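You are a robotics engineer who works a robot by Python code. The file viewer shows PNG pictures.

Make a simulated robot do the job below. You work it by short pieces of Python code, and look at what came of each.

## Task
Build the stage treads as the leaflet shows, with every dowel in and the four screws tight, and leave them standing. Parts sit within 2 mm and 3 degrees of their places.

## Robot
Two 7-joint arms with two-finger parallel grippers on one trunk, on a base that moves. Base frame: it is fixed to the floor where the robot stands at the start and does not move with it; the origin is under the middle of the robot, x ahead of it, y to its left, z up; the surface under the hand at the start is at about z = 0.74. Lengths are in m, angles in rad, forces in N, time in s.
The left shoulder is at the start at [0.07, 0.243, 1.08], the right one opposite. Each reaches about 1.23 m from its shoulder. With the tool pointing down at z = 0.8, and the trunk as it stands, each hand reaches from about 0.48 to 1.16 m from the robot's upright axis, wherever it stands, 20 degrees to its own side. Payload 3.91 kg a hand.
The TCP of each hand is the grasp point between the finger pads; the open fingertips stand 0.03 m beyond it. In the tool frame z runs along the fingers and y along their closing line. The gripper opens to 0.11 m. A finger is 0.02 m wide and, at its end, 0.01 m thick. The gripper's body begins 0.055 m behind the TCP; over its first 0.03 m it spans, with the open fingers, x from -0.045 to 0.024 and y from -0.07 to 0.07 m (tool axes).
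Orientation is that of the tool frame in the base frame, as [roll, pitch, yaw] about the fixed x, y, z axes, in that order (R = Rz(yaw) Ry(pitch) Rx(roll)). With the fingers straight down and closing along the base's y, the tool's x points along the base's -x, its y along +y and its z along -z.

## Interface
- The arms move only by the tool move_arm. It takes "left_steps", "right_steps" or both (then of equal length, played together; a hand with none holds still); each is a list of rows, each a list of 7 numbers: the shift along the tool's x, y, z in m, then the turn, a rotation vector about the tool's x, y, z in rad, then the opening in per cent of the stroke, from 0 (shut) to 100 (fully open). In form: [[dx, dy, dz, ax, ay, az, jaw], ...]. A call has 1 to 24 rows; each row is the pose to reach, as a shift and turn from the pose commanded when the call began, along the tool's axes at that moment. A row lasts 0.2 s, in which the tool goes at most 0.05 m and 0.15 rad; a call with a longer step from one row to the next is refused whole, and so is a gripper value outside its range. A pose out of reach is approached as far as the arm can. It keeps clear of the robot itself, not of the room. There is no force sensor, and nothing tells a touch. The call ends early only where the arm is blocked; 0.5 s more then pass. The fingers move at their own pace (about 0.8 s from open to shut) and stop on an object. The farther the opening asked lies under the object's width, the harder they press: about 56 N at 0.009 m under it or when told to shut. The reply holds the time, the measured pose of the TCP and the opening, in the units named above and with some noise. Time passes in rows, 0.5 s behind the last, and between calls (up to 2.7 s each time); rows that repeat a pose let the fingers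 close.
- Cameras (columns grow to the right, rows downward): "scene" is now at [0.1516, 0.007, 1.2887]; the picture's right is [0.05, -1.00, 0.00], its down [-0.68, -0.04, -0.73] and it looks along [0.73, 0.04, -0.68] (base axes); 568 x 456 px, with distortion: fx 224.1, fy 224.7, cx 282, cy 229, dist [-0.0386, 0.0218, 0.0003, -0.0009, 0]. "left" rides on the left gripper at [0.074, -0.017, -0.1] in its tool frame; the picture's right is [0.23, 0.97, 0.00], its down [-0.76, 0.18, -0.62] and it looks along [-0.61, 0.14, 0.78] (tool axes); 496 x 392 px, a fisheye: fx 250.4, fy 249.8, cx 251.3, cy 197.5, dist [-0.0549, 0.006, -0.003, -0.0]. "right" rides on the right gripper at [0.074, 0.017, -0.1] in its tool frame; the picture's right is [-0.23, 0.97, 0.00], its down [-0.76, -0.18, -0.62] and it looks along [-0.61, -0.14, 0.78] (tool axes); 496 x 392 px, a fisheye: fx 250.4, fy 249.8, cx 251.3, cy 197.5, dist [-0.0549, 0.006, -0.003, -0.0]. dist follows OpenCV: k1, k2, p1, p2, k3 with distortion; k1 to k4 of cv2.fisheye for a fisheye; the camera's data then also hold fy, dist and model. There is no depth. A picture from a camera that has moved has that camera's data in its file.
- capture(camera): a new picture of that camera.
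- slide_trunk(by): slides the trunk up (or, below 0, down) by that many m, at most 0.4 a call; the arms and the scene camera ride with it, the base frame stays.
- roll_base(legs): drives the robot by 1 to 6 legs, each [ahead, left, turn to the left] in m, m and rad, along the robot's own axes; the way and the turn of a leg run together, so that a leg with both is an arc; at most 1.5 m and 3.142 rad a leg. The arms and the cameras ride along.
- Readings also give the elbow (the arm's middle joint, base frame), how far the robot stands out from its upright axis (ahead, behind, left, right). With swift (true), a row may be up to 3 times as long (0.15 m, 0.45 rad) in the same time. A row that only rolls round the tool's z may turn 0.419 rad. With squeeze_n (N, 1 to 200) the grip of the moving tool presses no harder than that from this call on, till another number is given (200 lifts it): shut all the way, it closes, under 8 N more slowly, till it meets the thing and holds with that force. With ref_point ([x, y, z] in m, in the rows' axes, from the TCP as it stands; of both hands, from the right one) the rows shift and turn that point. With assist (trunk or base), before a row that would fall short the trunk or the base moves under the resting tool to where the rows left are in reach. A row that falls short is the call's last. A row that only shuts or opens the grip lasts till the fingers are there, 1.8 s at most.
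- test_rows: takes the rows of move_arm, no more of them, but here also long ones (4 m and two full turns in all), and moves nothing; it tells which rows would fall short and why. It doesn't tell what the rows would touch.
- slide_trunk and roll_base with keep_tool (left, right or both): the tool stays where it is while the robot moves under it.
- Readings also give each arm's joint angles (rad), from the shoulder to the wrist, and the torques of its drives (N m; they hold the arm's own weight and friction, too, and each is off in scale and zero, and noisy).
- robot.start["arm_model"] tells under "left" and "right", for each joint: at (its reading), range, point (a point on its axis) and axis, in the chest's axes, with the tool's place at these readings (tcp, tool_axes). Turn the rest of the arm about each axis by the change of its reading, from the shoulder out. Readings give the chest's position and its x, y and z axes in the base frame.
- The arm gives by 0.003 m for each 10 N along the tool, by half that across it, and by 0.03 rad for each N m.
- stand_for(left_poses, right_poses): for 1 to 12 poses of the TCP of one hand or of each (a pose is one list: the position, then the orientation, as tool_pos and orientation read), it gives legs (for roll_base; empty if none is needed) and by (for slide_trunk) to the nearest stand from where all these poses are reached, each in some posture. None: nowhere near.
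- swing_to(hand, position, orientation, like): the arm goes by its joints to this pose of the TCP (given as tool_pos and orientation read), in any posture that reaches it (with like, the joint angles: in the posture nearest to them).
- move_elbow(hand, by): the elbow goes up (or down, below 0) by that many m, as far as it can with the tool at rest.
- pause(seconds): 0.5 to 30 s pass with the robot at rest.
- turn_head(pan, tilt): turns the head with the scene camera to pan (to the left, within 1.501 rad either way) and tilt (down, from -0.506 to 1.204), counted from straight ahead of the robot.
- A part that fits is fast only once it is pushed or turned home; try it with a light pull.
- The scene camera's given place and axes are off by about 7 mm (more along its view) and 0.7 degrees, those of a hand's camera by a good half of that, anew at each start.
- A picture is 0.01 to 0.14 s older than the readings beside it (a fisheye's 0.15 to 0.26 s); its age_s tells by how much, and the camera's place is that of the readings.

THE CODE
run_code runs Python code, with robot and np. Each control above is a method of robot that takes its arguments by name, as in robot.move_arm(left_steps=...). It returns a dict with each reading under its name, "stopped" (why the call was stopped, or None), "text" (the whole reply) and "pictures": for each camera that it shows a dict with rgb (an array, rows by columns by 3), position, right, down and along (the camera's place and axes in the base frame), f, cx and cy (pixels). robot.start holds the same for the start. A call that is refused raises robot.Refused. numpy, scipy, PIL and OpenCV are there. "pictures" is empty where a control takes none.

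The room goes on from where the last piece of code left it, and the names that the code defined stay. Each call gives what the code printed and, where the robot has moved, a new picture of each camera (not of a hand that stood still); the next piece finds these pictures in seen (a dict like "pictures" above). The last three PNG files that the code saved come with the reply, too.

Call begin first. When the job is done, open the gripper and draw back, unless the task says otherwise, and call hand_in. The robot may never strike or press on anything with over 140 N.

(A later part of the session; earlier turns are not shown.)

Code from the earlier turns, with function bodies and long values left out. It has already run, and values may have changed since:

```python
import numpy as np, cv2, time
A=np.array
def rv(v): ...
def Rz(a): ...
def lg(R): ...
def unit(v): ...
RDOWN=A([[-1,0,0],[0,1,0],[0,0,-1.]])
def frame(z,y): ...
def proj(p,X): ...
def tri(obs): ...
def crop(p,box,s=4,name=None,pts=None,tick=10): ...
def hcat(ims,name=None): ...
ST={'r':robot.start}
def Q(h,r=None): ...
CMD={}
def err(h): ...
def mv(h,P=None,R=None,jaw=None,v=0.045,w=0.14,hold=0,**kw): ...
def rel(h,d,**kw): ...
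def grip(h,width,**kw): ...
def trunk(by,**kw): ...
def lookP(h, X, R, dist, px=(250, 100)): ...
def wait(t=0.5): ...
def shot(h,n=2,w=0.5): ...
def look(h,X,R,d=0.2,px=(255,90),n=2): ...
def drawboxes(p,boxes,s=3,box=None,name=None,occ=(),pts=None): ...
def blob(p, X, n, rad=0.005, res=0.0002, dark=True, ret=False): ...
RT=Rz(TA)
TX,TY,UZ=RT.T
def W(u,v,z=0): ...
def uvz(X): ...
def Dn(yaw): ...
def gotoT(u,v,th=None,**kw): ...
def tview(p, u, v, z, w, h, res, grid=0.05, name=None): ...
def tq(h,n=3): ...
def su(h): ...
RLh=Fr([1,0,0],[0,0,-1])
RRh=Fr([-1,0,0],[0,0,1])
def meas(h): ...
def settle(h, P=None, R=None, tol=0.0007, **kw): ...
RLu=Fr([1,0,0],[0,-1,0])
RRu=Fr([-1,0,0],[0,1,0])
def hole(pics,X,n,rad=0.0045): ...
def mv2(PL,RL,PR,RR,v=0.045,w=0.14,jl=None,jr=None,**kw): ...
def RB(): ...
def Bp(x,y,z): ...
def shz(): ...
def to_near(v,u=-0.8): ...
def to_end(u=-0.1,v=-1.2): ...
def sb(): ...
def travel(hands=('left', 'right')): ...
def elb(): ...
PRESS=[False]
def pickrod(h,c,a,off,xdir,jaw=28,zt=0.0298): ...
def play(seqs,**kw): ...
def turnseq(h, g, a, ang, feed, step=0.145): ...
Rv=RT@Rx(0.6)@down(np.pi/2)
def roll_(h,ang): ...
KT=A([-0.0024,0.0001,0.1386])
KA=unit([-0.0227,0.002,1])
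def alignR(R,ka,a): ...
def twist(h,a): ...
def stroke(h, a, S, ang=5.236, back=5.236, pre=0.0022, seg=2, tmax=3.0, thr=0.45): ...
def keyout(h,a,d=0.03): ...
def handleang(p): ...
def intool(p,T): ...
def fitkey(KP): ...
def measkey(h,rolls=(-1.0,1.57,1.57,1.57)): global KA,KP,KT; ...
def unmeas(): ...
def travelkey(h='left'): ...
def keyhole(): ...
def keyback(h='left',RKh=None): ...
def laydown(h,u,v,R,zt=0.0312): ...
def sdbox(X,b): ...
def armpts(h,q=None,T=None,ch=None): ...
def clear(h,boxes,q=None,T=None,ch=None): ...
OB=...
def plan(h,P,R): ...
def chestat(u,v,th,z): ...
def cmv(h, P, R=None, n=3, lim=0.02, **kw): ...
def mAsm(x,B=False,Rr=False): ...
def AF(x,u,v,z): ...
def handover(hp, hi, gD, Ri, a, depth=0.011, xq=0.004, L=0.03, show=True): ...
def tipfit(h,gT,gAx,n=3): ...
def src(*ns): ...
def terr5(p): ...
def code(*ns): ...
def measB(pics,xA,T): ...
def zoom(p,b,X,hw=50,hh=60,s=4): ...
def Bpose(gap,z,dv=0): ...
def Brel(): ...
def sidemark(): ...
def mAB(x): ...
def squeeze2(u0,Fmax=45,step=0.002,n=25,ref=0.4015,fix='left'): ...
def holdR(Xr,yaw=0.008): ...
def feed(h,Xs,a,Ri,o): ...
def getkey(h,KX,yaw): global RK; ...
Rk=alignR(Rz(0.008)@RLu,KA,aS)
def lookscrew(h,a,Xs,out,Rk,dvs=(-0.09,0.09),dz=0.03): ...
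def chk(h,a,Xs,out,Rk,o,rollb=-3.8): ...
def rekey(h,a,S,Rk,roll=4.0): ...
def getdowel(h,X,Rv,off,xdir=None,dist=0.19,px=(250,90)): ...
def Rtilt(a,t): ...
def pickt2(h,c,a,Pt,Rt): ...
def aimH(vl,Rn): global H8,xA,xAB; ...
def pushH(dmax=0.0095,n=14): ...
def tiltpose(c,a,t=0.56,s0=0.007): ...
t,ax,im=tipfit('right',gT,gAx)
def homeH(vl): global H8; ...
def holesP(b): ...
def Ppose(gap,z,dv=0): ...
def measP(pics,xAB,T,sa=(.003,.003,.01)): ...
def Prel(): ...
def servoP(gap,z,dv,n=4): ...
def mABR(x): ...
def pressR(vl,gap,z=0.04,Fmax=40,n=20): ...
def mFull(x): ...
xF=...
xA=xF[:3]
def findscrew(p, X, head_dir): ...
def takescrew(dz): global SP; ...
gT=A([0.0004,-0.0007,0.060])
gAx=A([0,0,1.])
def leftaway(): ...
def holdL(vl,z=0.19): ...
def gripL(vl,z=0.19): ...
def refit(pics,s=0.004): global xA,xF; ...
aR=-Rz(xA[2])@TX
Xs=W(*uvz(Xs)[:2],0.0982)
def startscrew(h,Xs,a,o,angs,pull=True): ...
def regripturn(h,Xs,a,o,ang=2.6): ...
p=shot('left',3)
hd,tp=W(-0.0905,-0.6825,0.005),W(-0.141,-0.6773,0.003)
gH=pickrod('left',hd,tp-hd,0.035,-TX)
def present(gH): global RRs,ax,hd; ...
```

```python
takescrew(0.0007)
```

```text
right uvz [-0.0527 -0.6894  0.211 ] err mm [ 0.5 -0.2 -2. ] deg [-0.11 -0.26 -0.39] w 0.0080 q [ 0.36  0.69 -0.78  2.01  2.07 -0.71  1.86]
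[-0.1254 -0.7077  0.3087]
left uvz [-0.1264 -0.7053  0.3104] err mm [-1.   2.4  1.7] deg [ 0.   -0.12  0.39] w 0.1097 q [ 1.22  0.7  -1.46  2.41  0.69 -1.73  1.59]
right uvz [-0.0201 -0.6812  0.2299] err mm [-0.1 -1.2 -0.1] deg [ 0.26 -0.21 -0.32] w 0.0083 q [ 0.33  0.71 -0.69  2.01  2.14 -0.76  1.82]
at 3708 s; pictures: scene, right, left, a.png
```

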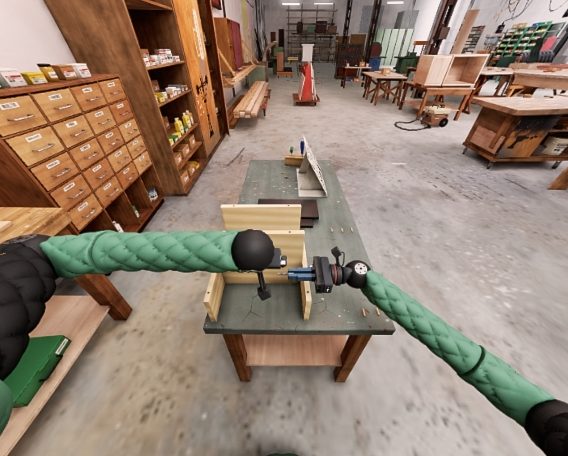

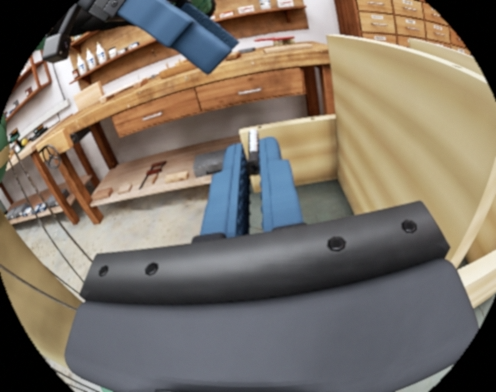

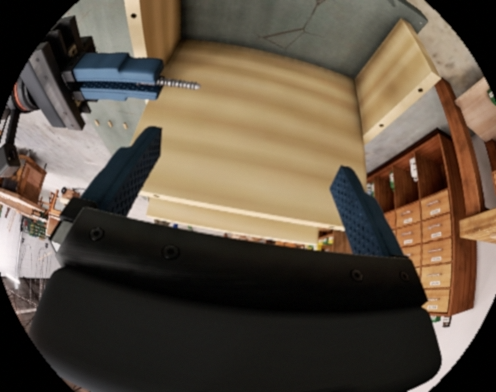

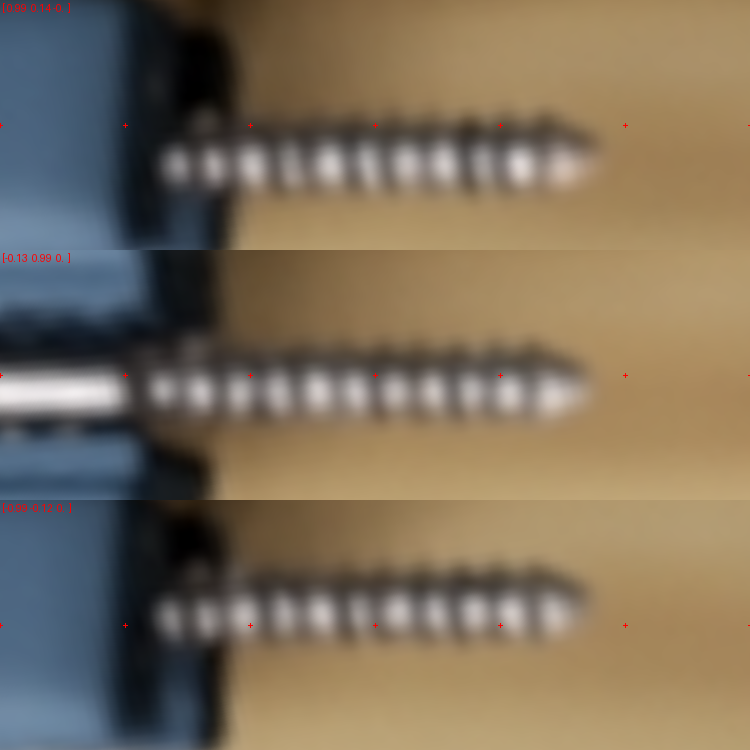

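```python
gT=A([0.002,-0.0003,0.062]); gAx=A([0,0,1.])
leftaway(); mv('right',W(0.19,-0.66,0.23)); mv('right',W(0.19,-0.45,0.17)); mv('left',W(-0.44,-0.45,0.22),RLu)
gotoT(-0.06,-1.125,np.pi/2,keep_tool='both')
pl=holdL(0.162); Xs=AF(xA,0.1795,0.162,0.098); mv('right',Xs+TX*0.1-UZ*0.012,RRu); u1=shot('right',3); refit([pl,u1]); gripL(0.162)
u1=shot('right',3); Xs=blob(u1,AF(xA,0.1795,0.162,0.098),TX,0.006); print(uvz(Xs),uvz(AF(xA,0.1795,0.162,0.098)))
aR=-Rz(xA[2])@TX; Xs=W(*uvz(Xs)[:2],0.0982); Ri=rv(-aR*2.0)@alignR(Rz(xA[2])@RRu,gAx,aR); print(clear('right',OB,T=(Xs+aR*0.022-Ri@gT,Ri)))
mv('right',Xs-aR*0.03-Ri@gT,Ri); su('right'); feed('right',Xs,aR,Ri,'left')
```

```text
n 875 med|r| 0.29 inl 0.82 shifts mm [-0.3 -0.   0.1  0.3  0.  -0.2]
xA [-0.1506 -0.5408  0.0202]
left uvz [-0.2993 -0.3817  0.188 ] err mm [ 1.   2.2 -2. ] deg [ 0.16  0.03 -0.12] w 0.0177 q [ 0.43  0.76 -0.58  1.59  2.41 -1.14  1.57]
[ 0.0256 -0.3756  0.0985] [ 0.0256 -0.3752  0.098 ]
{'upper': ('table', 0.144), 'fore': ('table', 0.057), 'wrist': ('table', 0.051), 'body': ('table', 0.024), 'cam': ('table', 0.058)}
right uvz [ 0.1195 -0.3715  0.0983] err mm [ 1.9  0.6 -1. ] deg [-0.18 -0.22 -0.04] w 0.0083 q [ 0.3   0.43 -0.28  1.44  2.04 -1.38 -0.38]
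right uvz [ 0.0948 -0.3729  0.0971] err mm [-0.8 -0.4 -2.2] deg [0.27 0.41 0.02] w 0.0083 q [ 0.3   0.41 -0.3   1.45  2.03 -1.36 -0.37]
0 [ 2.4  0.  -0.2] [-0.4  0.3  0.7] o -0.2992
1 [-0.7 -0.4 -0. ] [-0.1  0.1  0.2] o -0.2992
2 [-3.9 -0.8 -1.8] [-0.3  0.7  0.5] o -0.2992
3 [-9.  -0.8 -0.9] [1.3 1.1 1.3] o -0.2992
4 [-12.   -1.7  -0.6] [ 0.8  0.6 -0.2] o -0.2992
5 [-16.4   0.2  -1.2] [ 1.6  0.8 -0. ] o -0.2992
6 [-19.1  -0.5  -0.3] [1.1 1.4 0.6] o -0.2992
7 [-20.5  -1.3  -0.5] [ 3.5 -0.5 -1.1] o -0.2992
8 [-20.8  -1.5  -0.7] [ 7.  -2.6  0.8] o -0.2992
9 [-20.9  -1.2  -1.7] [10.2 -1.2 -1. ] o -0.2992
at 3753 s; pictures: scene, right, left, a.png
```

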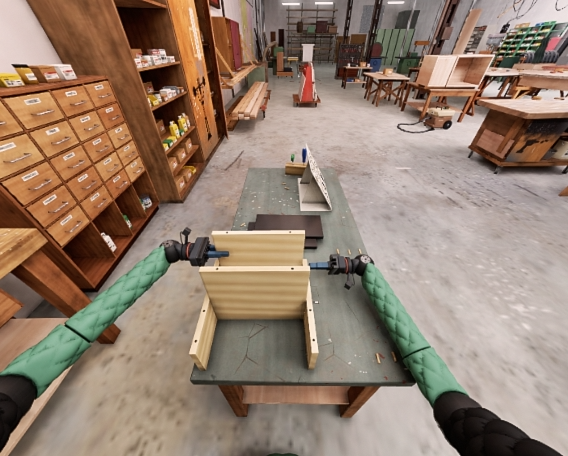

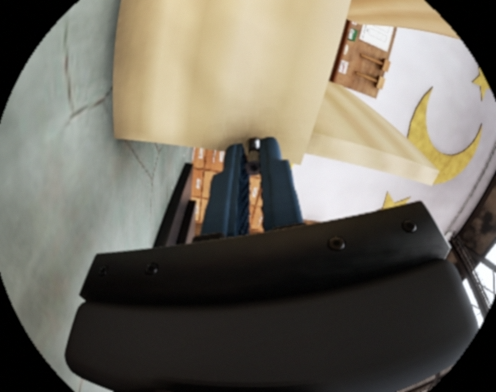

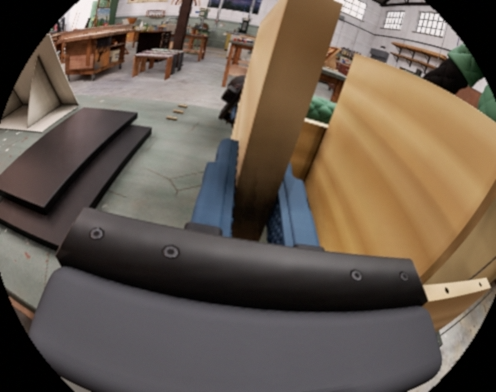

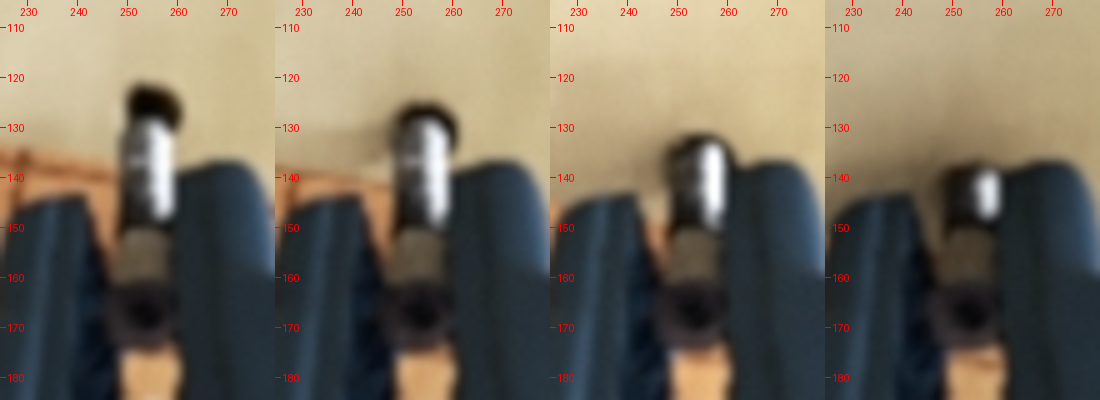

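```python
print(clear('right',OB)); startscrew('right',Xs,aR,'left',[1.1,1.1,1.1])
assert (err('right')[0]@aR)>2.4
regripturn('right',Xs,aR,'left',2.2)
mv('right',W(0.2,-0.44,0.12),RRu); grip('left',0.04); rel('left',-TX*0.09,v=0.02)
mv('right',W(0.36,-0.46,0.14),jaw=100); mv('left',W(-0.42,-0.49,0.08),jaw=100); su('left'); su('right'); elb()
```

```text
{'upper': ('table', 0.076), 'fore': ('table', 0.038), 'wrist': ('table', 0.049), 'body': ('table', 0.021), 'cam': ('table', 0.055)}
0 [-22.2  -0.6  -0.3] o -0.2987 t7 0.57 [ 0.35  0.48 -0.46  1.46  2.14 -1.23  0.68] 0.0083 [ 0.3  0.4 -0.1]
1 [-23.7   0.2  -0.5] o -0.2988 t7 0.55 [ 0.41  0.57 -0.63  1.46  2.3  -1.13  1.7 ] 0.0083 [0.3 0.4 0.1]
2 [-24.5  -0.3  -2. ] o -0.2988 t7 0.50 [ 0.51  0.67 -0.84  1.47  2.48 -1.03  2.69] 0.0084 [ 0.2  0.2 -0.2]
pull [-24.5  -0.1  -1.5] [-1.5 -0.1 -2. ]
pull [-24.5  -0.4  -1.7] [-3.4 -0.3 -2.2]
0 [-26.5  -1.4  -0.1] o -0.2987 t7 0.46 [ 0.41  0.57 -0.63  1.46  2.29 -1.13  1.7 ] 0.0083 [ 0.1  0.2 -0.2]
1 [-26.8  -0.5  -1.6] o -0.2987 t7 0.46 [ 0.51  0.66 -0.84  1.47  2.48 -1.03  2.69] 0.0084 [ 0.3  0.4 -0.2]
left uvz [-0.4167 -0.4867  0.0812] err mm [3.3 3.3 1.2] deg [ 0.21  0.18 -0.12] w 0.1101 q [ 0.16  0.87 -0.47  1.54  2.5  -1.29  1.33]
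right uvz [ 0.3593 -0.4605  0.1333] err mm [-0.7 -0.5 -6.7] deg [-0.15  0.6  -0.2 ] w 0.1098 q [ 0.17  0.9  -0.34  1.48  2.52 -1.42  1.41]
elbows [-0.71 -0.97  0.22] [ 0.59 -0.95  0.23] [0.73, 0.27, 0.738, 0.749]
at 3786 s; pictures: scene, right, left
```

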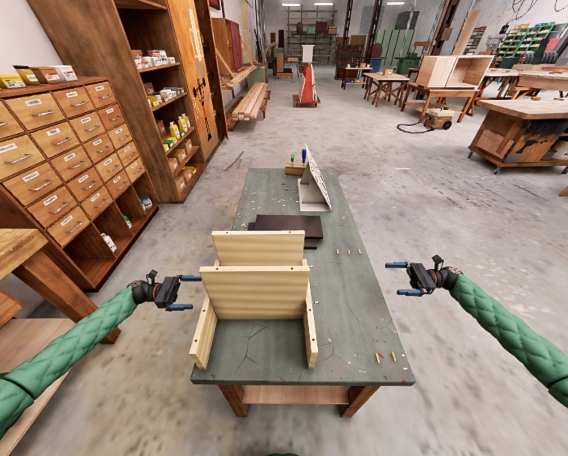

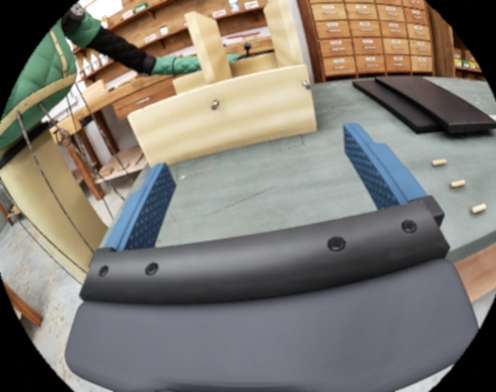

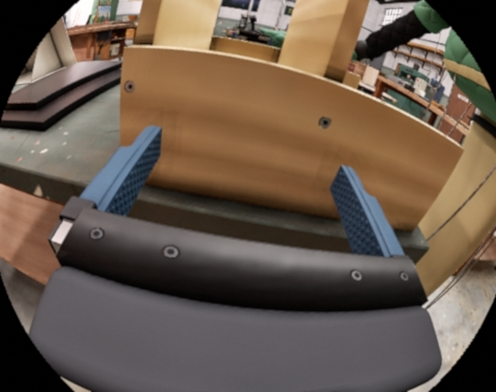

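```python
mv('left',W(-0.368,-0.49,0.078),RLu,v=0.015); mv('left',W(-0.29,-0.49,0.078),v=0.005); su('left'); mv('left',W(-0.222,-0.49,0.078),v=0.005); su('left'); print(clear('left',{'table':OB['table']}))
mv('left',W(-0.30,-0.49,0.1),v=0.02); pl=shot('left',2); pr=shot('right',2); xA=xA+[0.135,0,-0.02]; refit([pl,pr],0.01); drawboxes(pr,mFull(xF),2,name='a.png');
```

```text
left uvz [-0.2932 -0.4866  0.0772] err mm [-3.2  3.4 -0.8] deg [0.27 0.06 0.18] w 0.1101 q [ 0.2   0.77 -0.57  1.63  2.41 -1.13  1.39]
left uvz [-0.2247 -0.4859  0.0766] err mm [-2.7  4.1 -1.4] deg [ 0.16  0.03 -0.17] w 0.1101 q [ 0.23  0.7  -0.62  1.67  2.34 -1.06  1.44]
{'upper': ('table', 0.306), 'fore': ('table', 0.059), 'wrist': ('table', 0.029), 'body': ('table', 0.031), 'cam': ('table', 0.13)}
n 850 med|r| 0.25 inl 0.86 shifts mm [-0.3  0.1 -0.4  0.3 -0.1 -0.6]
xA [-0.0153 -0.5434 -0.0024]
at 3797 s; pictures: scene, left, a.png
```

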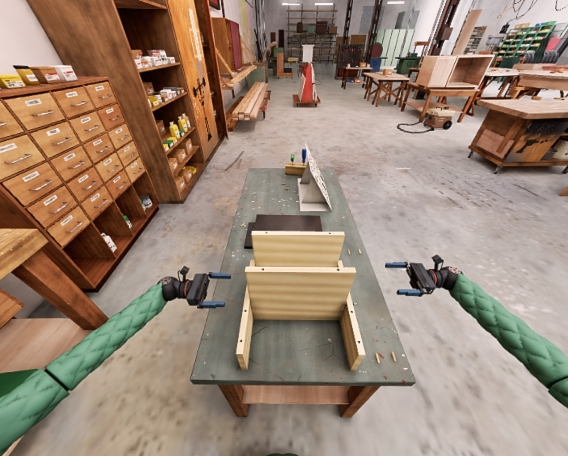

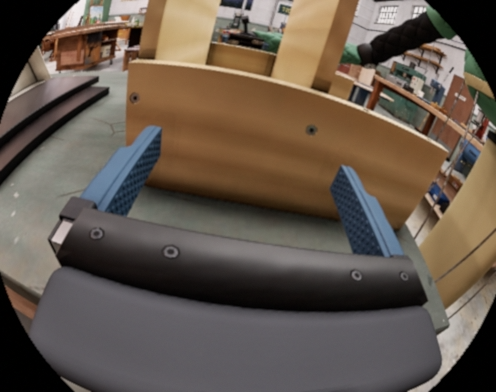

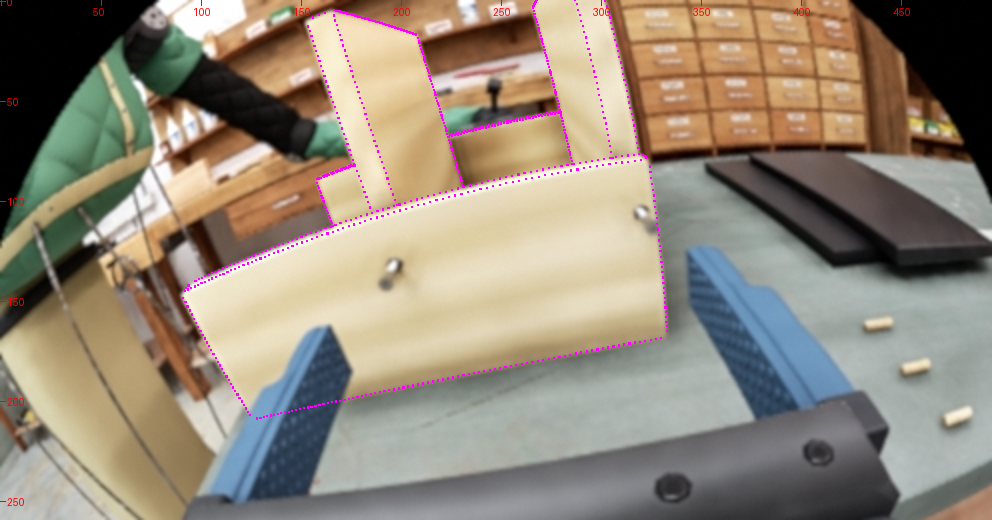

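```python
mv2(W(-0.4,-0.48,0.22),RLh,W(0.35,-0.48,0.22),RRh,jl=100,jr=100); mv2(W(-0.38,-0.52,0.40),Dn(np.pi/2),W(0.28,-0.52,0.40),Dn(np.pi/2))
travel(); to_near(0.25); trunk(-0.08)
mv('left',W(-0.14,0.48,0.28),Dn(0)); gD=getdowel('left',W(-0.065,0.477),Dn(0),0.004,px=(250,145)); print(clear('left',OB)); mv('left',W(-0.18,0.5,0.25)); mv('left',Bp(0.6,0.3,0.37),RB()@RDOWN)
to_near(0.87); sb()
w1=look('right',W(0.004,0.657,0.13),Dn(0),0.26,(250,110),3)
mv('right',W(0,0.67,0.29),Dn(-np.pi/2),jaw=45); w2=look('right',W(0.004,0.657,0.13),Dn(-np.pi/2),0.26,(250,110),3); su('right')
KX,e=tri([(p,proj(p,blob(p,W(0.002,0.657,0.136),UZ,0.005,dark=False))[0]) for p in (w1,w2)]); print(uvz(KX),e)
hcat([tview(p,0.004,0.657,0.136,0.12,0.12,0.00025,0.02) for p in (w1,w2)],'a.png');
```

```text
dowel [-0.0643  0.4771  0.004 ] [-0.99  0.11  0.  ] [0.0303 0.0084]
left uvz [-0.0699  0.4767  0.0304] err mm [-1.6 -0.9  0.6] deg [ 0.11 -0.3   0.05] w 0.0062 q [ 0.8   0.75 -1.22  1.68  1.   -1.42  0.76]
held [-0.0049  0.0015  0.0267] w 0.0062
{'upper': ('table', 0.292), 'fore': ('leaf', 0.074), 'wrist': ('leaf', 0.061), 'body': ('leaf', 0.056), 'cam': ('leaf', 0.164)}
base uv [-0.798  0.875] th -0.002 shz 1.341
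right uvz [0.0067 0.6623 0.2766] err mm [-1.  -1.   0.2] deg [ 0.17  0.09 -0.02] w 0.0495 q [ 0.98  0.67 -0.98  1.72  1.14 -1.8   2.42]
[0.0016 0.6582 0.1376] [array([-0.13,  0.14]), array([-0.14, -0.14])]
at 3852 s; pictures: scene, right, left, a.png
```

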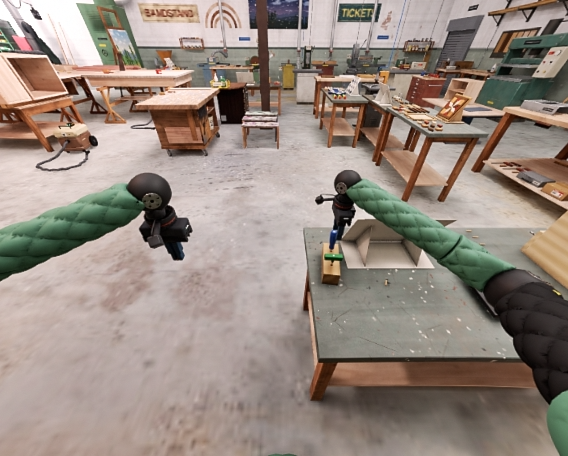

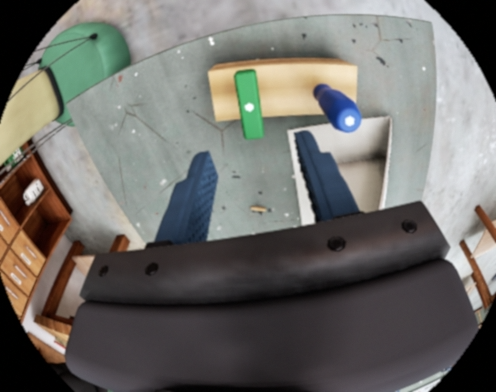

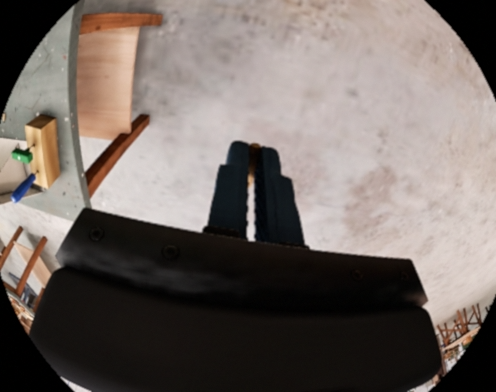

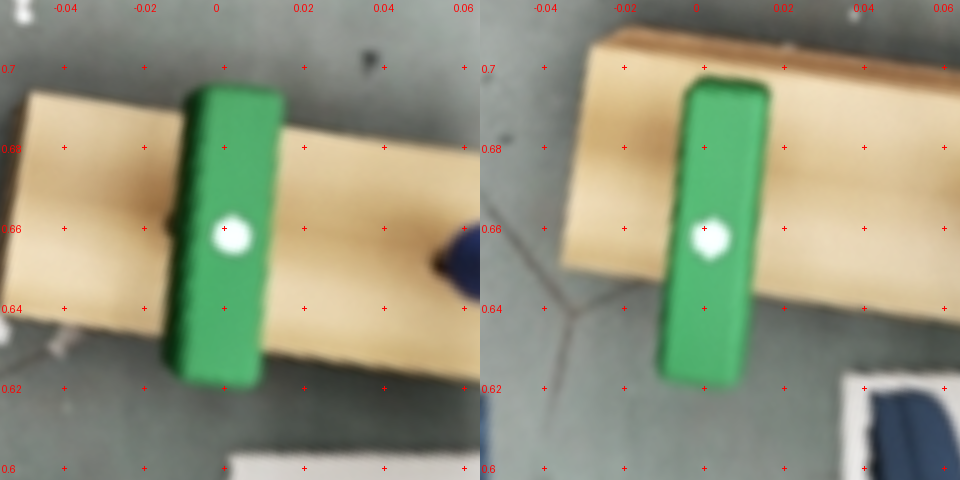

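```python
getkey('right',KX,-np.pi/2-0.09); w3=shot('right',3); h0=handleang(w3); print(h0)
mv('right',W(-0.15,0.64,0.33)); travelkey('right'); to_end(0.05,-1.28); sb()
mv('right',W(0.42,-0.62,0.47),RRh); mv('right',W(0.42,-0.66,0.33),RRu)
trunk(1.28-shz(),keep_tool='both')
mv('left',W(-0.3,-0.68,0.3),Dn(np.pi/2)); laydown('left',-0.3,-0.69,Dn(np.pi/2)); mv('left',W(-0.28,-0.68,0.38),jaw=100)
def tomeasR():
    global PvL
    mv('right',W(0.36,-0.68,0.23),RRu); mv('right',W(0.19,-0.68,0.23))
    mv('left',W(-0.05,-0.7,0.38),Dn(np.pi/2)); PvL=lookP('left',W(0.09,-0.68,0.23),Rv,0.19,(212,95)); print(uvz(PvL)); mv('left',PvL+UZ*0.04-TX*0.05,Rv); mv('left',PvL,Rv)
tomeasR(); measkey('right',rolls=(1.0,-1.57,-1.57,-1.57)).save('a.png')
```

```text
right uvz [0.0013 0.6606 0.1439] err mm [-0.3  2.4 -1.1] deg [-0.27  0.23 -0.25] w 0.0414 q [ 0.86  0.66 -1.03  1.63  1.02 -1.65  2.46]
right uvz [0.0009 0.6586 0.1465] err mm [-0.7  0.5  1.5] deg [-0.28  0.12 -0.25] w 0.0210 q [ 0.86  0.66 -1.03  1.63  1.02 -1.65  2.46]
right uvz [0.0011 0.658  0.1764] err mm [-0.6 -0.2  1.4] deg [-0.26  0.35 -0.25] w 0.0210 q [ 0.88  0.66 -1.01  1.66  1.04 -1.69  2.47]
2.100822046605721
hands z 0.4566000000000001 0.5267999999999999
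elbows [-0.48  1.58  0.55] [-0.46  0.16  0.59] [0.662, 0.27, 0.8, 0.798]
base uv [ 0.054 -1.279] th 1.579 shz 1.417
[ 0.0546 -0.7077  0.3087]
key n 30 res mm 0.28 ends [0.1404 0.139  0.1394 0.1406] bias [ 0.0006 -0.0025]
KT [-0.004  -0.0005  0.1399] KA [-0.0193  0.0029  0.9998]
at 3933 s; pictures: scene, right, left, a.png
```

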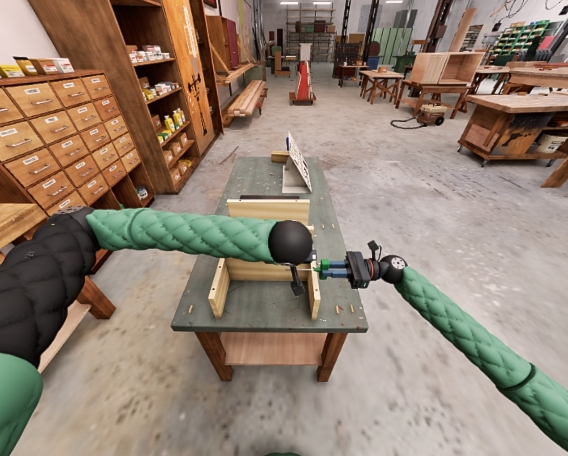

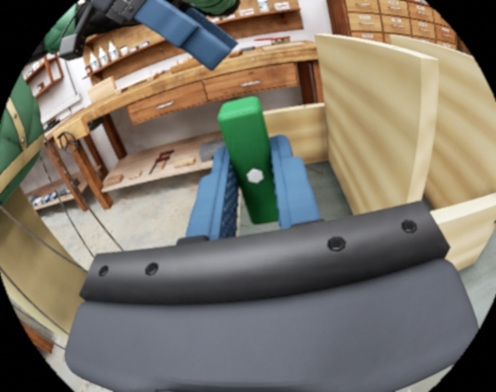

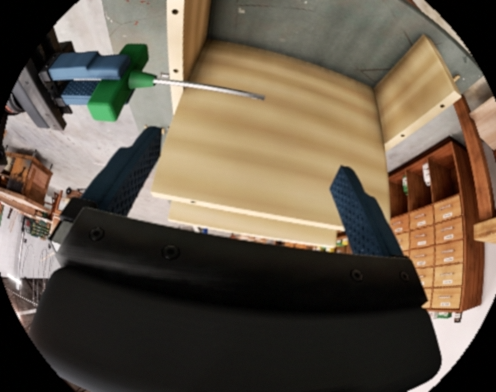

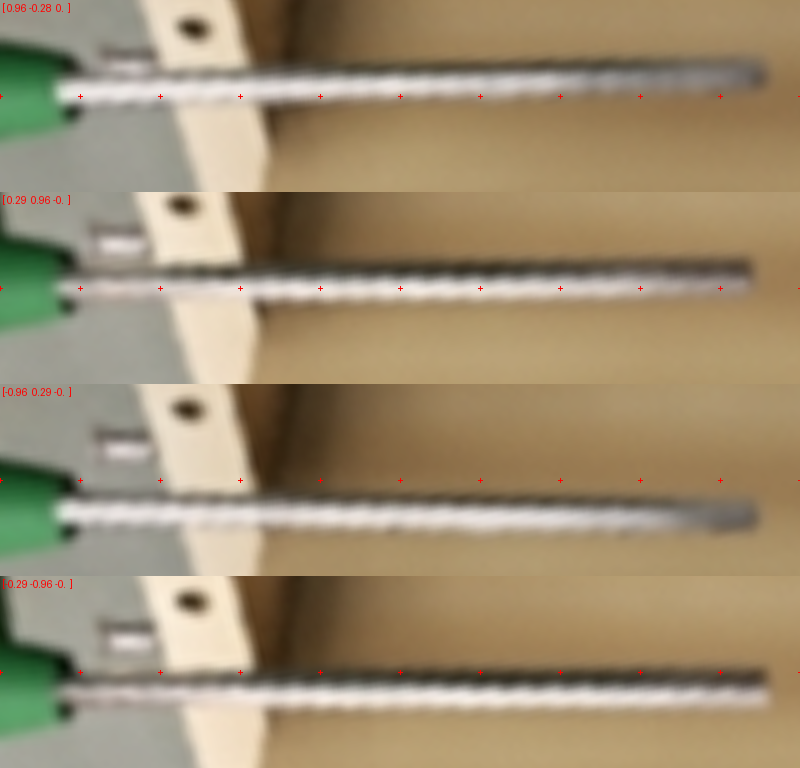

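```python
rel('left',UZ*0.06-TX*0.08); mv('left',W(-0.3,-0.64,0.38),Dn(np.pi/2)); mv('left',W(-0.33,-0.58,0.26),RLh,jaw=40)
mv('right',W(0.40,-0.68,0.23)); mv('right',W(0.42,-0.58,0.15)); trunk(1.25-shz(),keep_tool='both')
def seescrew(vl,out,fit=True,extra=[]):
    global Xs,aR,Rk
    Xs=AF(xA,0.1795,vl,0.098); aR=-Rz(xA[2])@TX; Rk=alignR(Rz(xA[2])@RRu,KA,aR); ps=[]
    for dv in (-0.08,0.08):
        mv('right',Xs-aR*(out+0.022)+TY*dv-UZ*0.03-Rk@KT,Rk); ps.append(shot('right',3))
    if fit: refit(ps+extra); Xs=AF(xA,0.1795,vl,0.098)
    Xh,e=hole(ps,Xs-aR*out,aR,0.0022); print('head',uvz(Xh),e,'rel',(Xh-Xs)@RT)
    hcat([crop(p,np.r_[proj(p,Xh)[0]-15,proj(p,Xh)[0]+15],12,pts=proj(p,[Xs-aR*s for s in (0,0.01,0.02,0.03)])) for p in ps],'a.png'); return Xh
pl=holdL(0.0); refit([pl,shot('right',2)]); gripL(0.0); Xh=seescrew(0.0,0.026); su('right')
```

```text
n 998 med|r| 0.28 inl 0.85 shifts mm [-0.1  0.3 -0.5  0.1 -0.3  0.3]
xA [-0.0161 -0.5432 -0.0004]
left uvz [-0.1627 -0.5428  0.1904] err mm [-0.1  0.3  0.4] deg [ 0.22  0.02 -0.37] w 0.0179 q [ 0.52  0.82 -0.68  1.68  2.48 -1.05  1.62]
n 646 med|r| 0.24 inl 0.82 shifts mm [ 0.1  0.  -0.  -0.1 -0.  -0.4]
xA [-0.0149 -0.544  -0.0043]
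head [ 0.194  -0.5447  0.0979] [array([0.02, 0.09]), array([-0.02, -0.08])] rel [ 0.0294  0.     -0.0001]
right uvz [ 0.3535 -0.4643  0.0678] err mm [ 2.1 -1.8 -1.5] deg [ 0.06  0.09 -0.06] w 0.0208 q [ 0.48  0.62 -0.44  1.22  2.33 -1.44  1.5 ]
at 3958 s; pictures: scene, right, left, a.png
```

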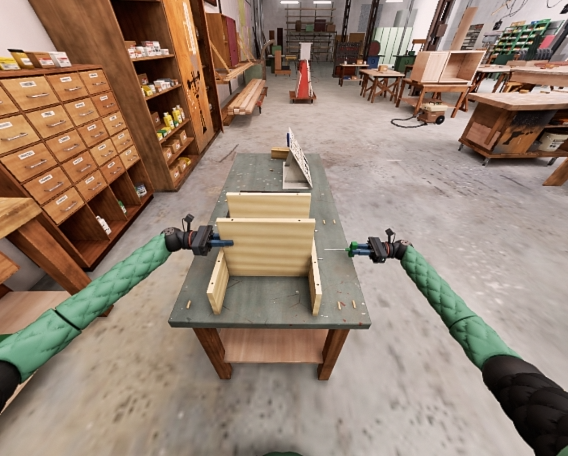

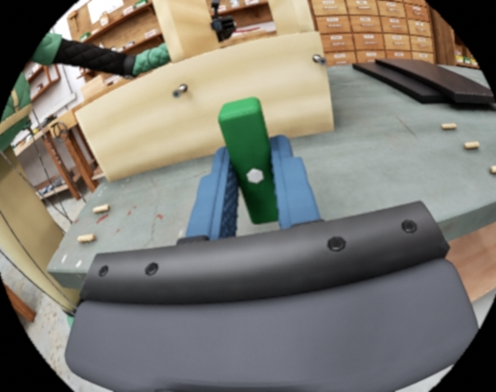

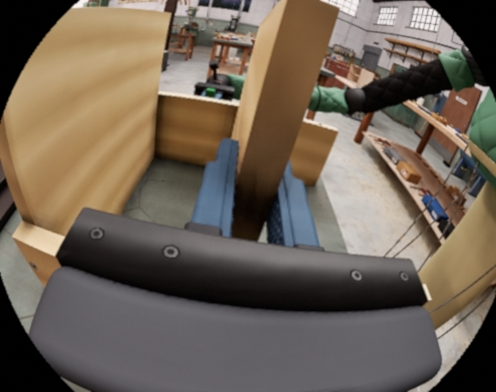

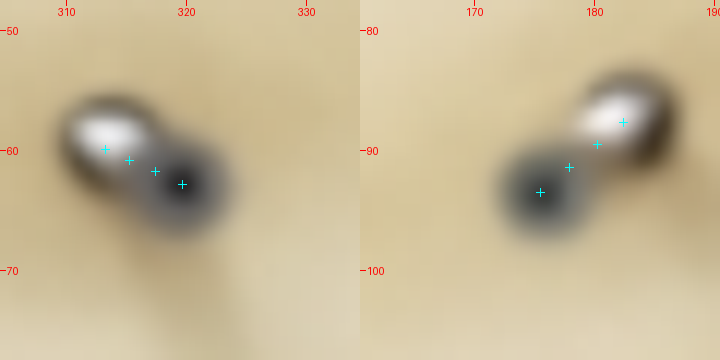

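```python
def rekeyR(S):
    mv('right',S['X']-aR*0.03-Rk@KT,Rk); q7=Q('right')[6]; roll_('right',1.25); Rend=CMD['right'][1]; mv('right',S['X']-aR*0.012-Rend@KT,Rend); print('q7',q7,Q('right')[6])
S={'X':W(0.1888,-0.5447,0.098),'out':0.028}
rekeyR(S)
for i in range(3):
    stroke('right',aR,S,thr=0.25,seg=4,tmax=2.7); print('t7 %.2f'%tq('right',1)[6])
su('right'); su('left'); elb()
```

```text
q7 1.559 2.67
in [ 1.5 -0.3 -0.2] end [-2.7 -0.2 -1.2] twist [0.3, 0.7, 0.5, 0.5, 0.6] out 25.5 w 0.0208 q7 2.71
t7 0.61
in [-0.9 -0.4  0.4] end [-2.9  1.  -0.3] twist [0.7, 0.6, 0.6, 0.6, 0.6] out 23.0 w 0.0208 q7 2.73
t7 0.64
in [-0.4 -0.3 -0.9] end [-3.   0.4 -0.8] twist [0.6, 0.6, 0.5, 0.5, 0.6] out 20.4 w 0.0208 q7 2.77
t7 0.66
right uvz [ 0.321  -0.5402  0.0959] err mm [ 1.2  0.8 -0.9] deg [ 0.19 -0.03 -0.15] w 0.0208 q [ 0.36  0.74 -0.48  1.51  2.41 -1.26  2.78]
left uvz [-0.1644 -0.5425  0.1911] err mm [-1.8  0.6  1.1] deg [ 0.33  0.   -0.32] w 0.0179 q [ 0.52  0.82 -0.68  1.68  2.48 -1.05  1.62]
elbows [-0.58 -1.    0.19] [ 0.64 -1.03  0.14] [0.835, 0.27, 0.723, 0.69]
at 4016 s; pictures: scene, right, left
```

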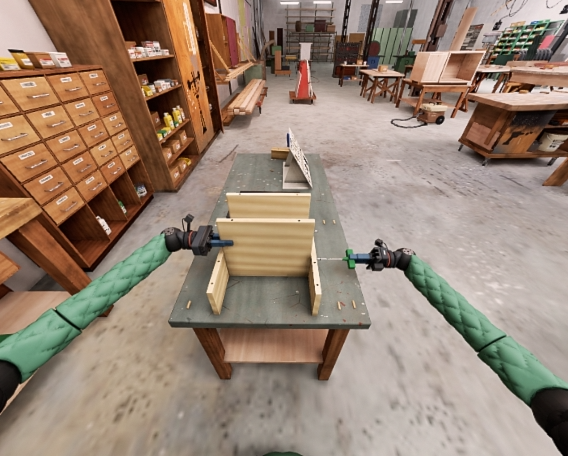

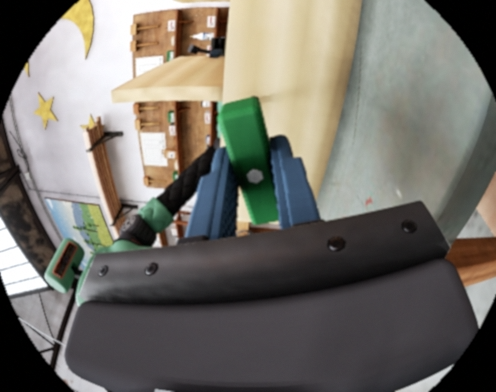

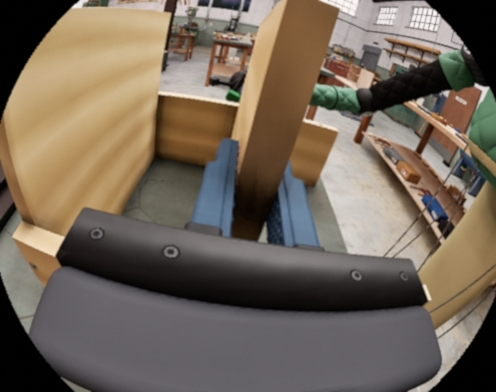

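```python
for i in range(4):
    stroke('right',aR,S,thr=0.4,seg=4,tmax=2.7); print('t7 %.2f'%tq('right',1)[6])
su('left'); print(uvz(S['X']))
keyout('right',aR); roll_('right',-1.25); Xh=seescrew(0.0,S['out'])
```

```text
in [-0.6  0.5  0.1] end [-2.9  0.1 -0.2] twist [0.9, 1.0, 0.6, 0.3, 0.6] out 17.9 w 0.0208 q7 2.80
t7 0.85
in [ 0.9 -0.2  0.1] end [-3.3  0.4  0. ] twist [0.6, 0.7, 0.6, 0.4, 0.2] out 15.4 w 0.0208 q7 2.84
t7 0.88
in [-1.1 -0.5 -0.2] end [-3.3  0.3  0.2] twist [1.0, 1.0, 1.1, 1.1, 1.1] out 12.9 w 0.0209 q7 2.82
t7 0.98
in [-0.4  1.   0.6] end [-3.6  0.1 -0. ] twist [1.2, 1.4, 1.1, 1.1, 1.1] out 10.3 w 0.0209 q7 2.81
t7 1.16
left uvz [-0.1645 -0.5425  0.1913] err mm [-1.9  0.6  1.3] deg [ 0.27 -0.06 -0.37] w 0.0180 q [ 0.52  0.82 -0.68  1.68  2.48 -1.05  1.62]
[ 0.1711 -0.5447  0.0981]
n 640 med|r| 0.19 inl 0.96 shifts mm [ 0.1  0.2 -0.1 -0.1 -0.2 -0.2]
xA [-0.0157 -0.5428 -0.0102]
head [ 0.1762 -0.5444  0.0978] [array([0.03, 0.15]), array([-0.04, -0.14])] rel [ 0.0125  0.0002 -0.0002]
at 4100 s; pictures: scene, right, left, a.png
```

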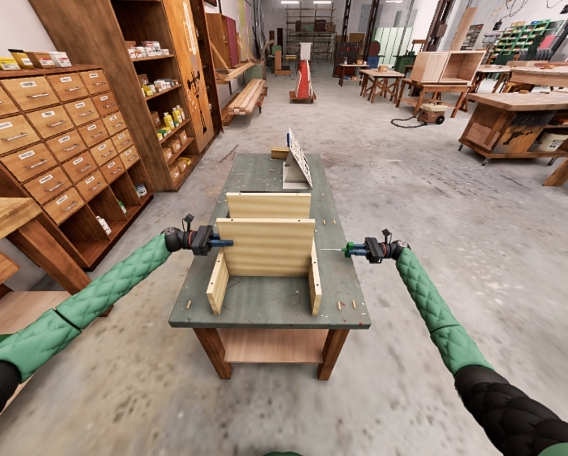

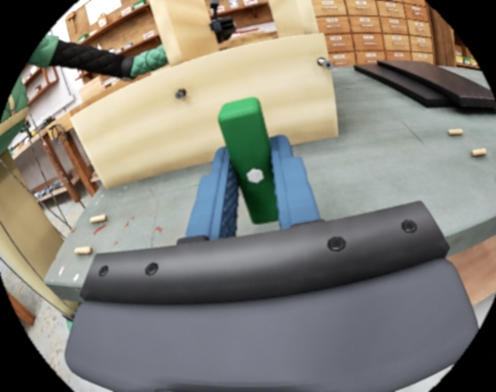

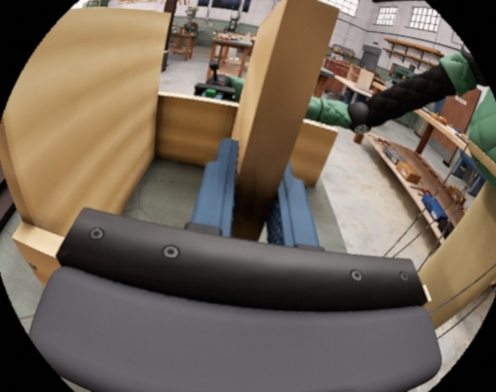

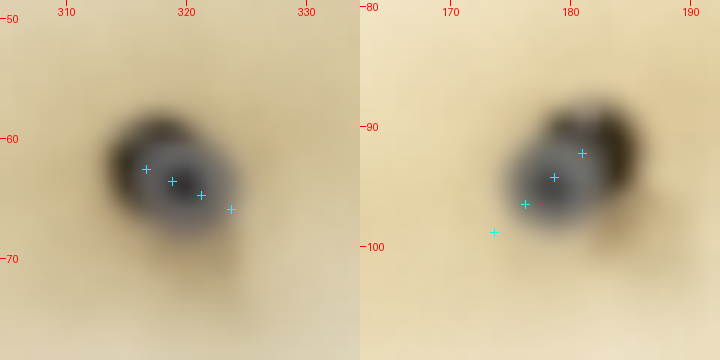

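```python
S['X']=S['X']+aR*0.0007; S['out']=0.011; rekeyR(S)
def toseat(h,a,S,n=7):
    for i in range(n):
        stroke(h,a,S,thr=0.5,seg=4 if S['out']>0.0055 else 22,tmax=2.85); print('t7 %.2f'%tq(h,1)[6])
        if S['done']<5.2: return True
    return False
print(toseat('right',aR,S,6)); su('right'); su('left')
```

```text
q7 1.679 2.826
in [-0.   0.1 -0.3] end [-2.4 -1.  -0.2] twist [1.6, 1.4, 1.4, 1.5, 1.8] out 8.5 w 0.0209 q7 2.84
t7 1.00
in [-0.6 -0.  -0.2] end [-2.6 -0.   1. ] twist [1.4, 1.6, 1.6, 1.7, 1.8] out 6.0 w 0.0209 q7 2.83
t7 1.23
in [-0.4  0.  -0.2] end [-2.5 -0.  -0.1] twist [1.9, 1.8, 1.9, 1.6, 1.7] out 3.4 w 0.0209 q7 2.83
t7 1.42
in [ 0.1 -0.2 -0.2] end [-3.2 -0.5  0.1] twist [1.7, 2.2, 2.0, 2.2, 2.0, 2.1, 1.7, 2.0, 2.0, 2.2, 1.9, 2.1, 1.9, 2.1, 1.9, 2.3, 2.3, 2.2, 2.5, 2.0, 2.1, 2.4, 2.1] out 0.9 w 0.0209 q7 2.86
t7 1.40
in [-0.5  1.1  0.3] end [-2.3  0.4  0.5] twist [2.2, 2.0, 1.1, 1.1, 0.3, 0.8, 0.6, 0.6, 0.7, 0.6, 0.6, 0.4, 0.5, 0.9, 0.6, 2.1, 2.7, 3.1] out -1.1 w 0.0256 q7 1.85
t7 2.96
True
right uvz [ 0.2981 -0.5402  0.1   ] err mm [ 1.   0.8 -0.7] deg [3.08 0.18 0.66] w 0.0259 q [ 0.28  0.48 -0.16  1.52  2.08 -1.47  1.85]
left uvz [-0.1645 -0.5424  0.1913] err mm [-1.9  0.7  1.3] deg [ 0.33 -0.06 -0.37] w 0.0180 q [ 0.52  0.82 -0.68  1.68  2.48 -1.05  1.62]
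at 4208 s; pictures: scene, right
```

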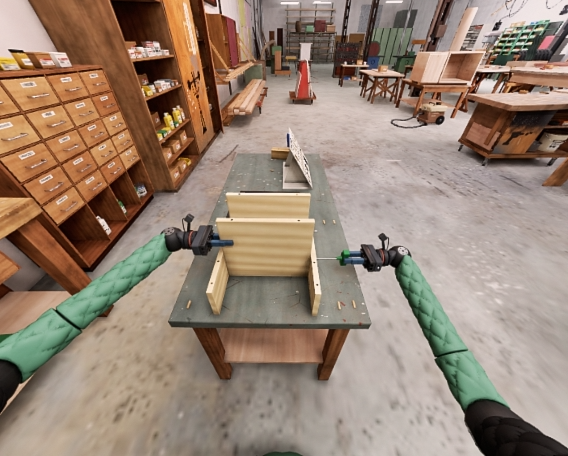

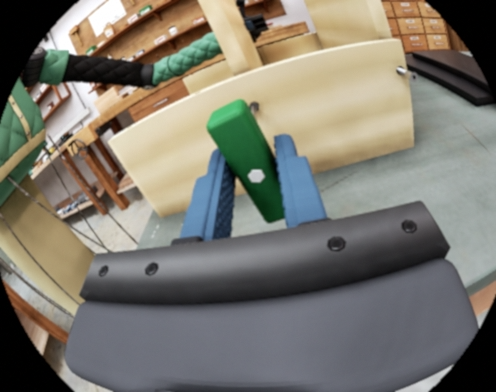

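```python
def snug2(h,a,wmax=0.0288,n=14,d=0.04):
    PRESS[0]=True; R0=meas(h)[1]; sg=np.sign(CMD[h][1][:,2]@a)
    for i in range(n):
        if i: play({h:turnseq(h,KT,a,d,0)})
        t7=tq(h,2)[6]; p=shot(h,2,0); R=p['T'][1]; t=twist(h,a); ha=np.degrees(lg(R@R0.T)@a); s=(handleang(p)-h0)*sg; w=ST['r'][h+'_gripper_width']
        print('hand %.1f slip %.1f key %.1f twist %.1f t7 %.2f w %.4f'%(ha,s,ha+s,t,t7,w))
        if t>5.2 or w>wmax: break
    return np.radians(-s+t)
unw=snug2('right',aR); su('right'); su('left'); print(unw)
```

```text
hand 0.3 slip -9.5 key -9.2 twist 2.7 t7 2.71 w 0.0252
hand 2.6 slip -9.8 key -7.3 twist 2.8 t7 2.76 w 0.0260
hand 5.1 slip -10.1 key -5.0 twist 2.6 t7 2.55 w 0.0257
hand 7.1 slip -10.8 key -3.7 twist 2.9 t7 2.46 w 0.0260
hand 9.2 slip -11.6 key -2.3 twist 3.1 t7 2.79 w 0.0266
hand 11.8 slip -11.9 key -0.1 twist 2.7 t7 2.75 w 0.0272
hand 13.3 slip -13.0 key 0.3 twist 3.6 t7 3.12 w 0.0277
hand 16.3 slip -13.4 key 2.9 twist 2.9 t7 2.81 w 0.0276
hand 18.4 slip -14.5 key 3.9 twist 3.2 t7 2.87 w 0.0280
hand 20.5 slip -15.0 key 5.5 twist 3.4 t7 2.91 w 0.0285
hand 22.3 slip -15.7 key 6.6 twist 3.7 t7 3.29 w 0.0288
hand 24.0 slip -16.8 key 7.2 twist 4.3 t7 3.52 w 0.0297
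right uvz [ 0.299 -0.541  0.099] err mm [ 2.  -0.9  0.2] deg [4.34 0.33 0.38] w 0.0297 q [ 0.28  0.52 -0.2   1.52  2.12 -1.43  2.25]
left uvz [-0.1642 -0.5425  0.1913] err mm [-1.6  0.6  1.3] deg [ 0.1  -0.02 -0.14] w 0.0179 q [ 0.52  0.82 -0.68  1.68  2.48 -1.05  1.62]
0.3688618430528852
at 4225 s; pictures: scene, right
```

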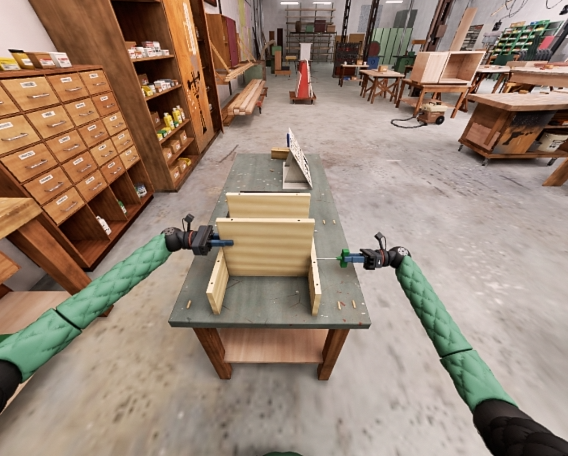

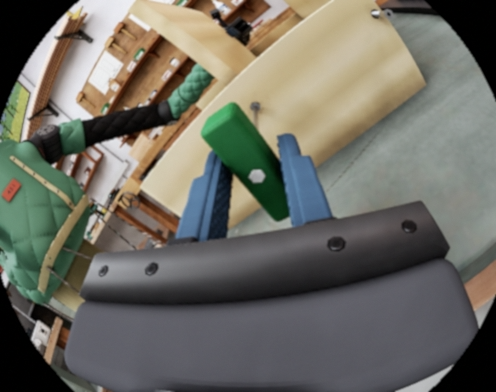

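```python
play({'right':turnseq('right',KT,aR,-0.34,0,0.07)}); su('right'); print(handleang(shot('right')),tq('right',1)[6]); PRESS[0]=False
keyout('right',aR,0.05); mv('right',W(0.38,-0.58,0.14),RRu)
grip('left',0.04); rel('left',-TX*0.09,v=0.02); mv('left',W(-0.33,-0.6,0.28),RLh); mv('left',W(-0.28,-0.66,0.38),Dn(np.pi/2),jaw=100)
trunk(1.28-shz(),keep_tool='both'); tomeasR(); measkey('right',rolls=(1.0,-1.57,-1.57,-1.57)).save('b.png'); h0=handleang(shot('right',2)); print(h0)
rel('left',UZ*0.06-TX*0.08); mv('left',W(-0.3,-0.64,0.38),Dn(np.pi/2)); mv('left',W(-0.33,-0.5,0.26),RLh,jaw=40)
mv('right',W(0.40,-0.68,0.23)); mv('right',W(0.42,-0.46,0.15)); gotoT(0.05,-1.12,np.pi/2,keep_tool='both'); trunk(1.25-shz(),keep_tool='both')
pl=holdL(0.162); refit([pl,shot('right',2)]); gripL(0.162); Xh=seescrew(0.162,0.025); su('right')
```

```text
right uvz [ 0.2986 -0.5398  0.101 ] err mm [1.5 0.9 0.7] deg [ 1.15  0.54 -0.02] w 0.0230 q [ 0.27  0.49 -0.16  1.53  2.09 -1.45  1.98]
-2.0748976142371127 1.55
[ 0.0546 -0.7077  0.3087]
key n 28 res mm 0.25 ends [0.1404 0.1386 0.1392 0.1392] bias [-0.0002 -0.0013]
KT [-0.0063 -0.0011  0.1392] KA [-0.0268 -0.0009  0.9996]
1.7623742221084695
n 1013 med|r| 0.28 inl 0.85 shifts mm [-0.2  0.3  0.1  0.2 -0.3 -0.7]
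xA [-0.0134 -0.5442 -0.0031]
left uvz [-0.1581 -0.3824  0.1886] err mm [ 1.4  0.5 -1.4] deg [ 0.09  0.26 -0.11] w 0.0177 q [ 0.55  0.82 -0.71  1.67  2.49 -1.05  1.62]
n 812 med|r| 0.20 inl 0.93 shifts mm [ 0.1 -0.2 -0.5 -0.1  0.2 -0.4]
xA [-0.0128 -0.5433 -0.0087]
head [ 0.1964 -0.3825  0.0979] [array([0.  , 0.02]), array([-0.01, -0.02])] rel [ 0.0283  0.0004 -0.0001]
right uvz [ 0.3538 -0.2984  0.0737] err mm [0.9 3.9 3.1] deg [-0.01 -0.11  0.03] w 0.0205 q [ 0.44  0.45 -0.15  1.21  2.06 -1.58  1.61]
at 4289 s; pictures: scene, right, left, b.png, a.png
```

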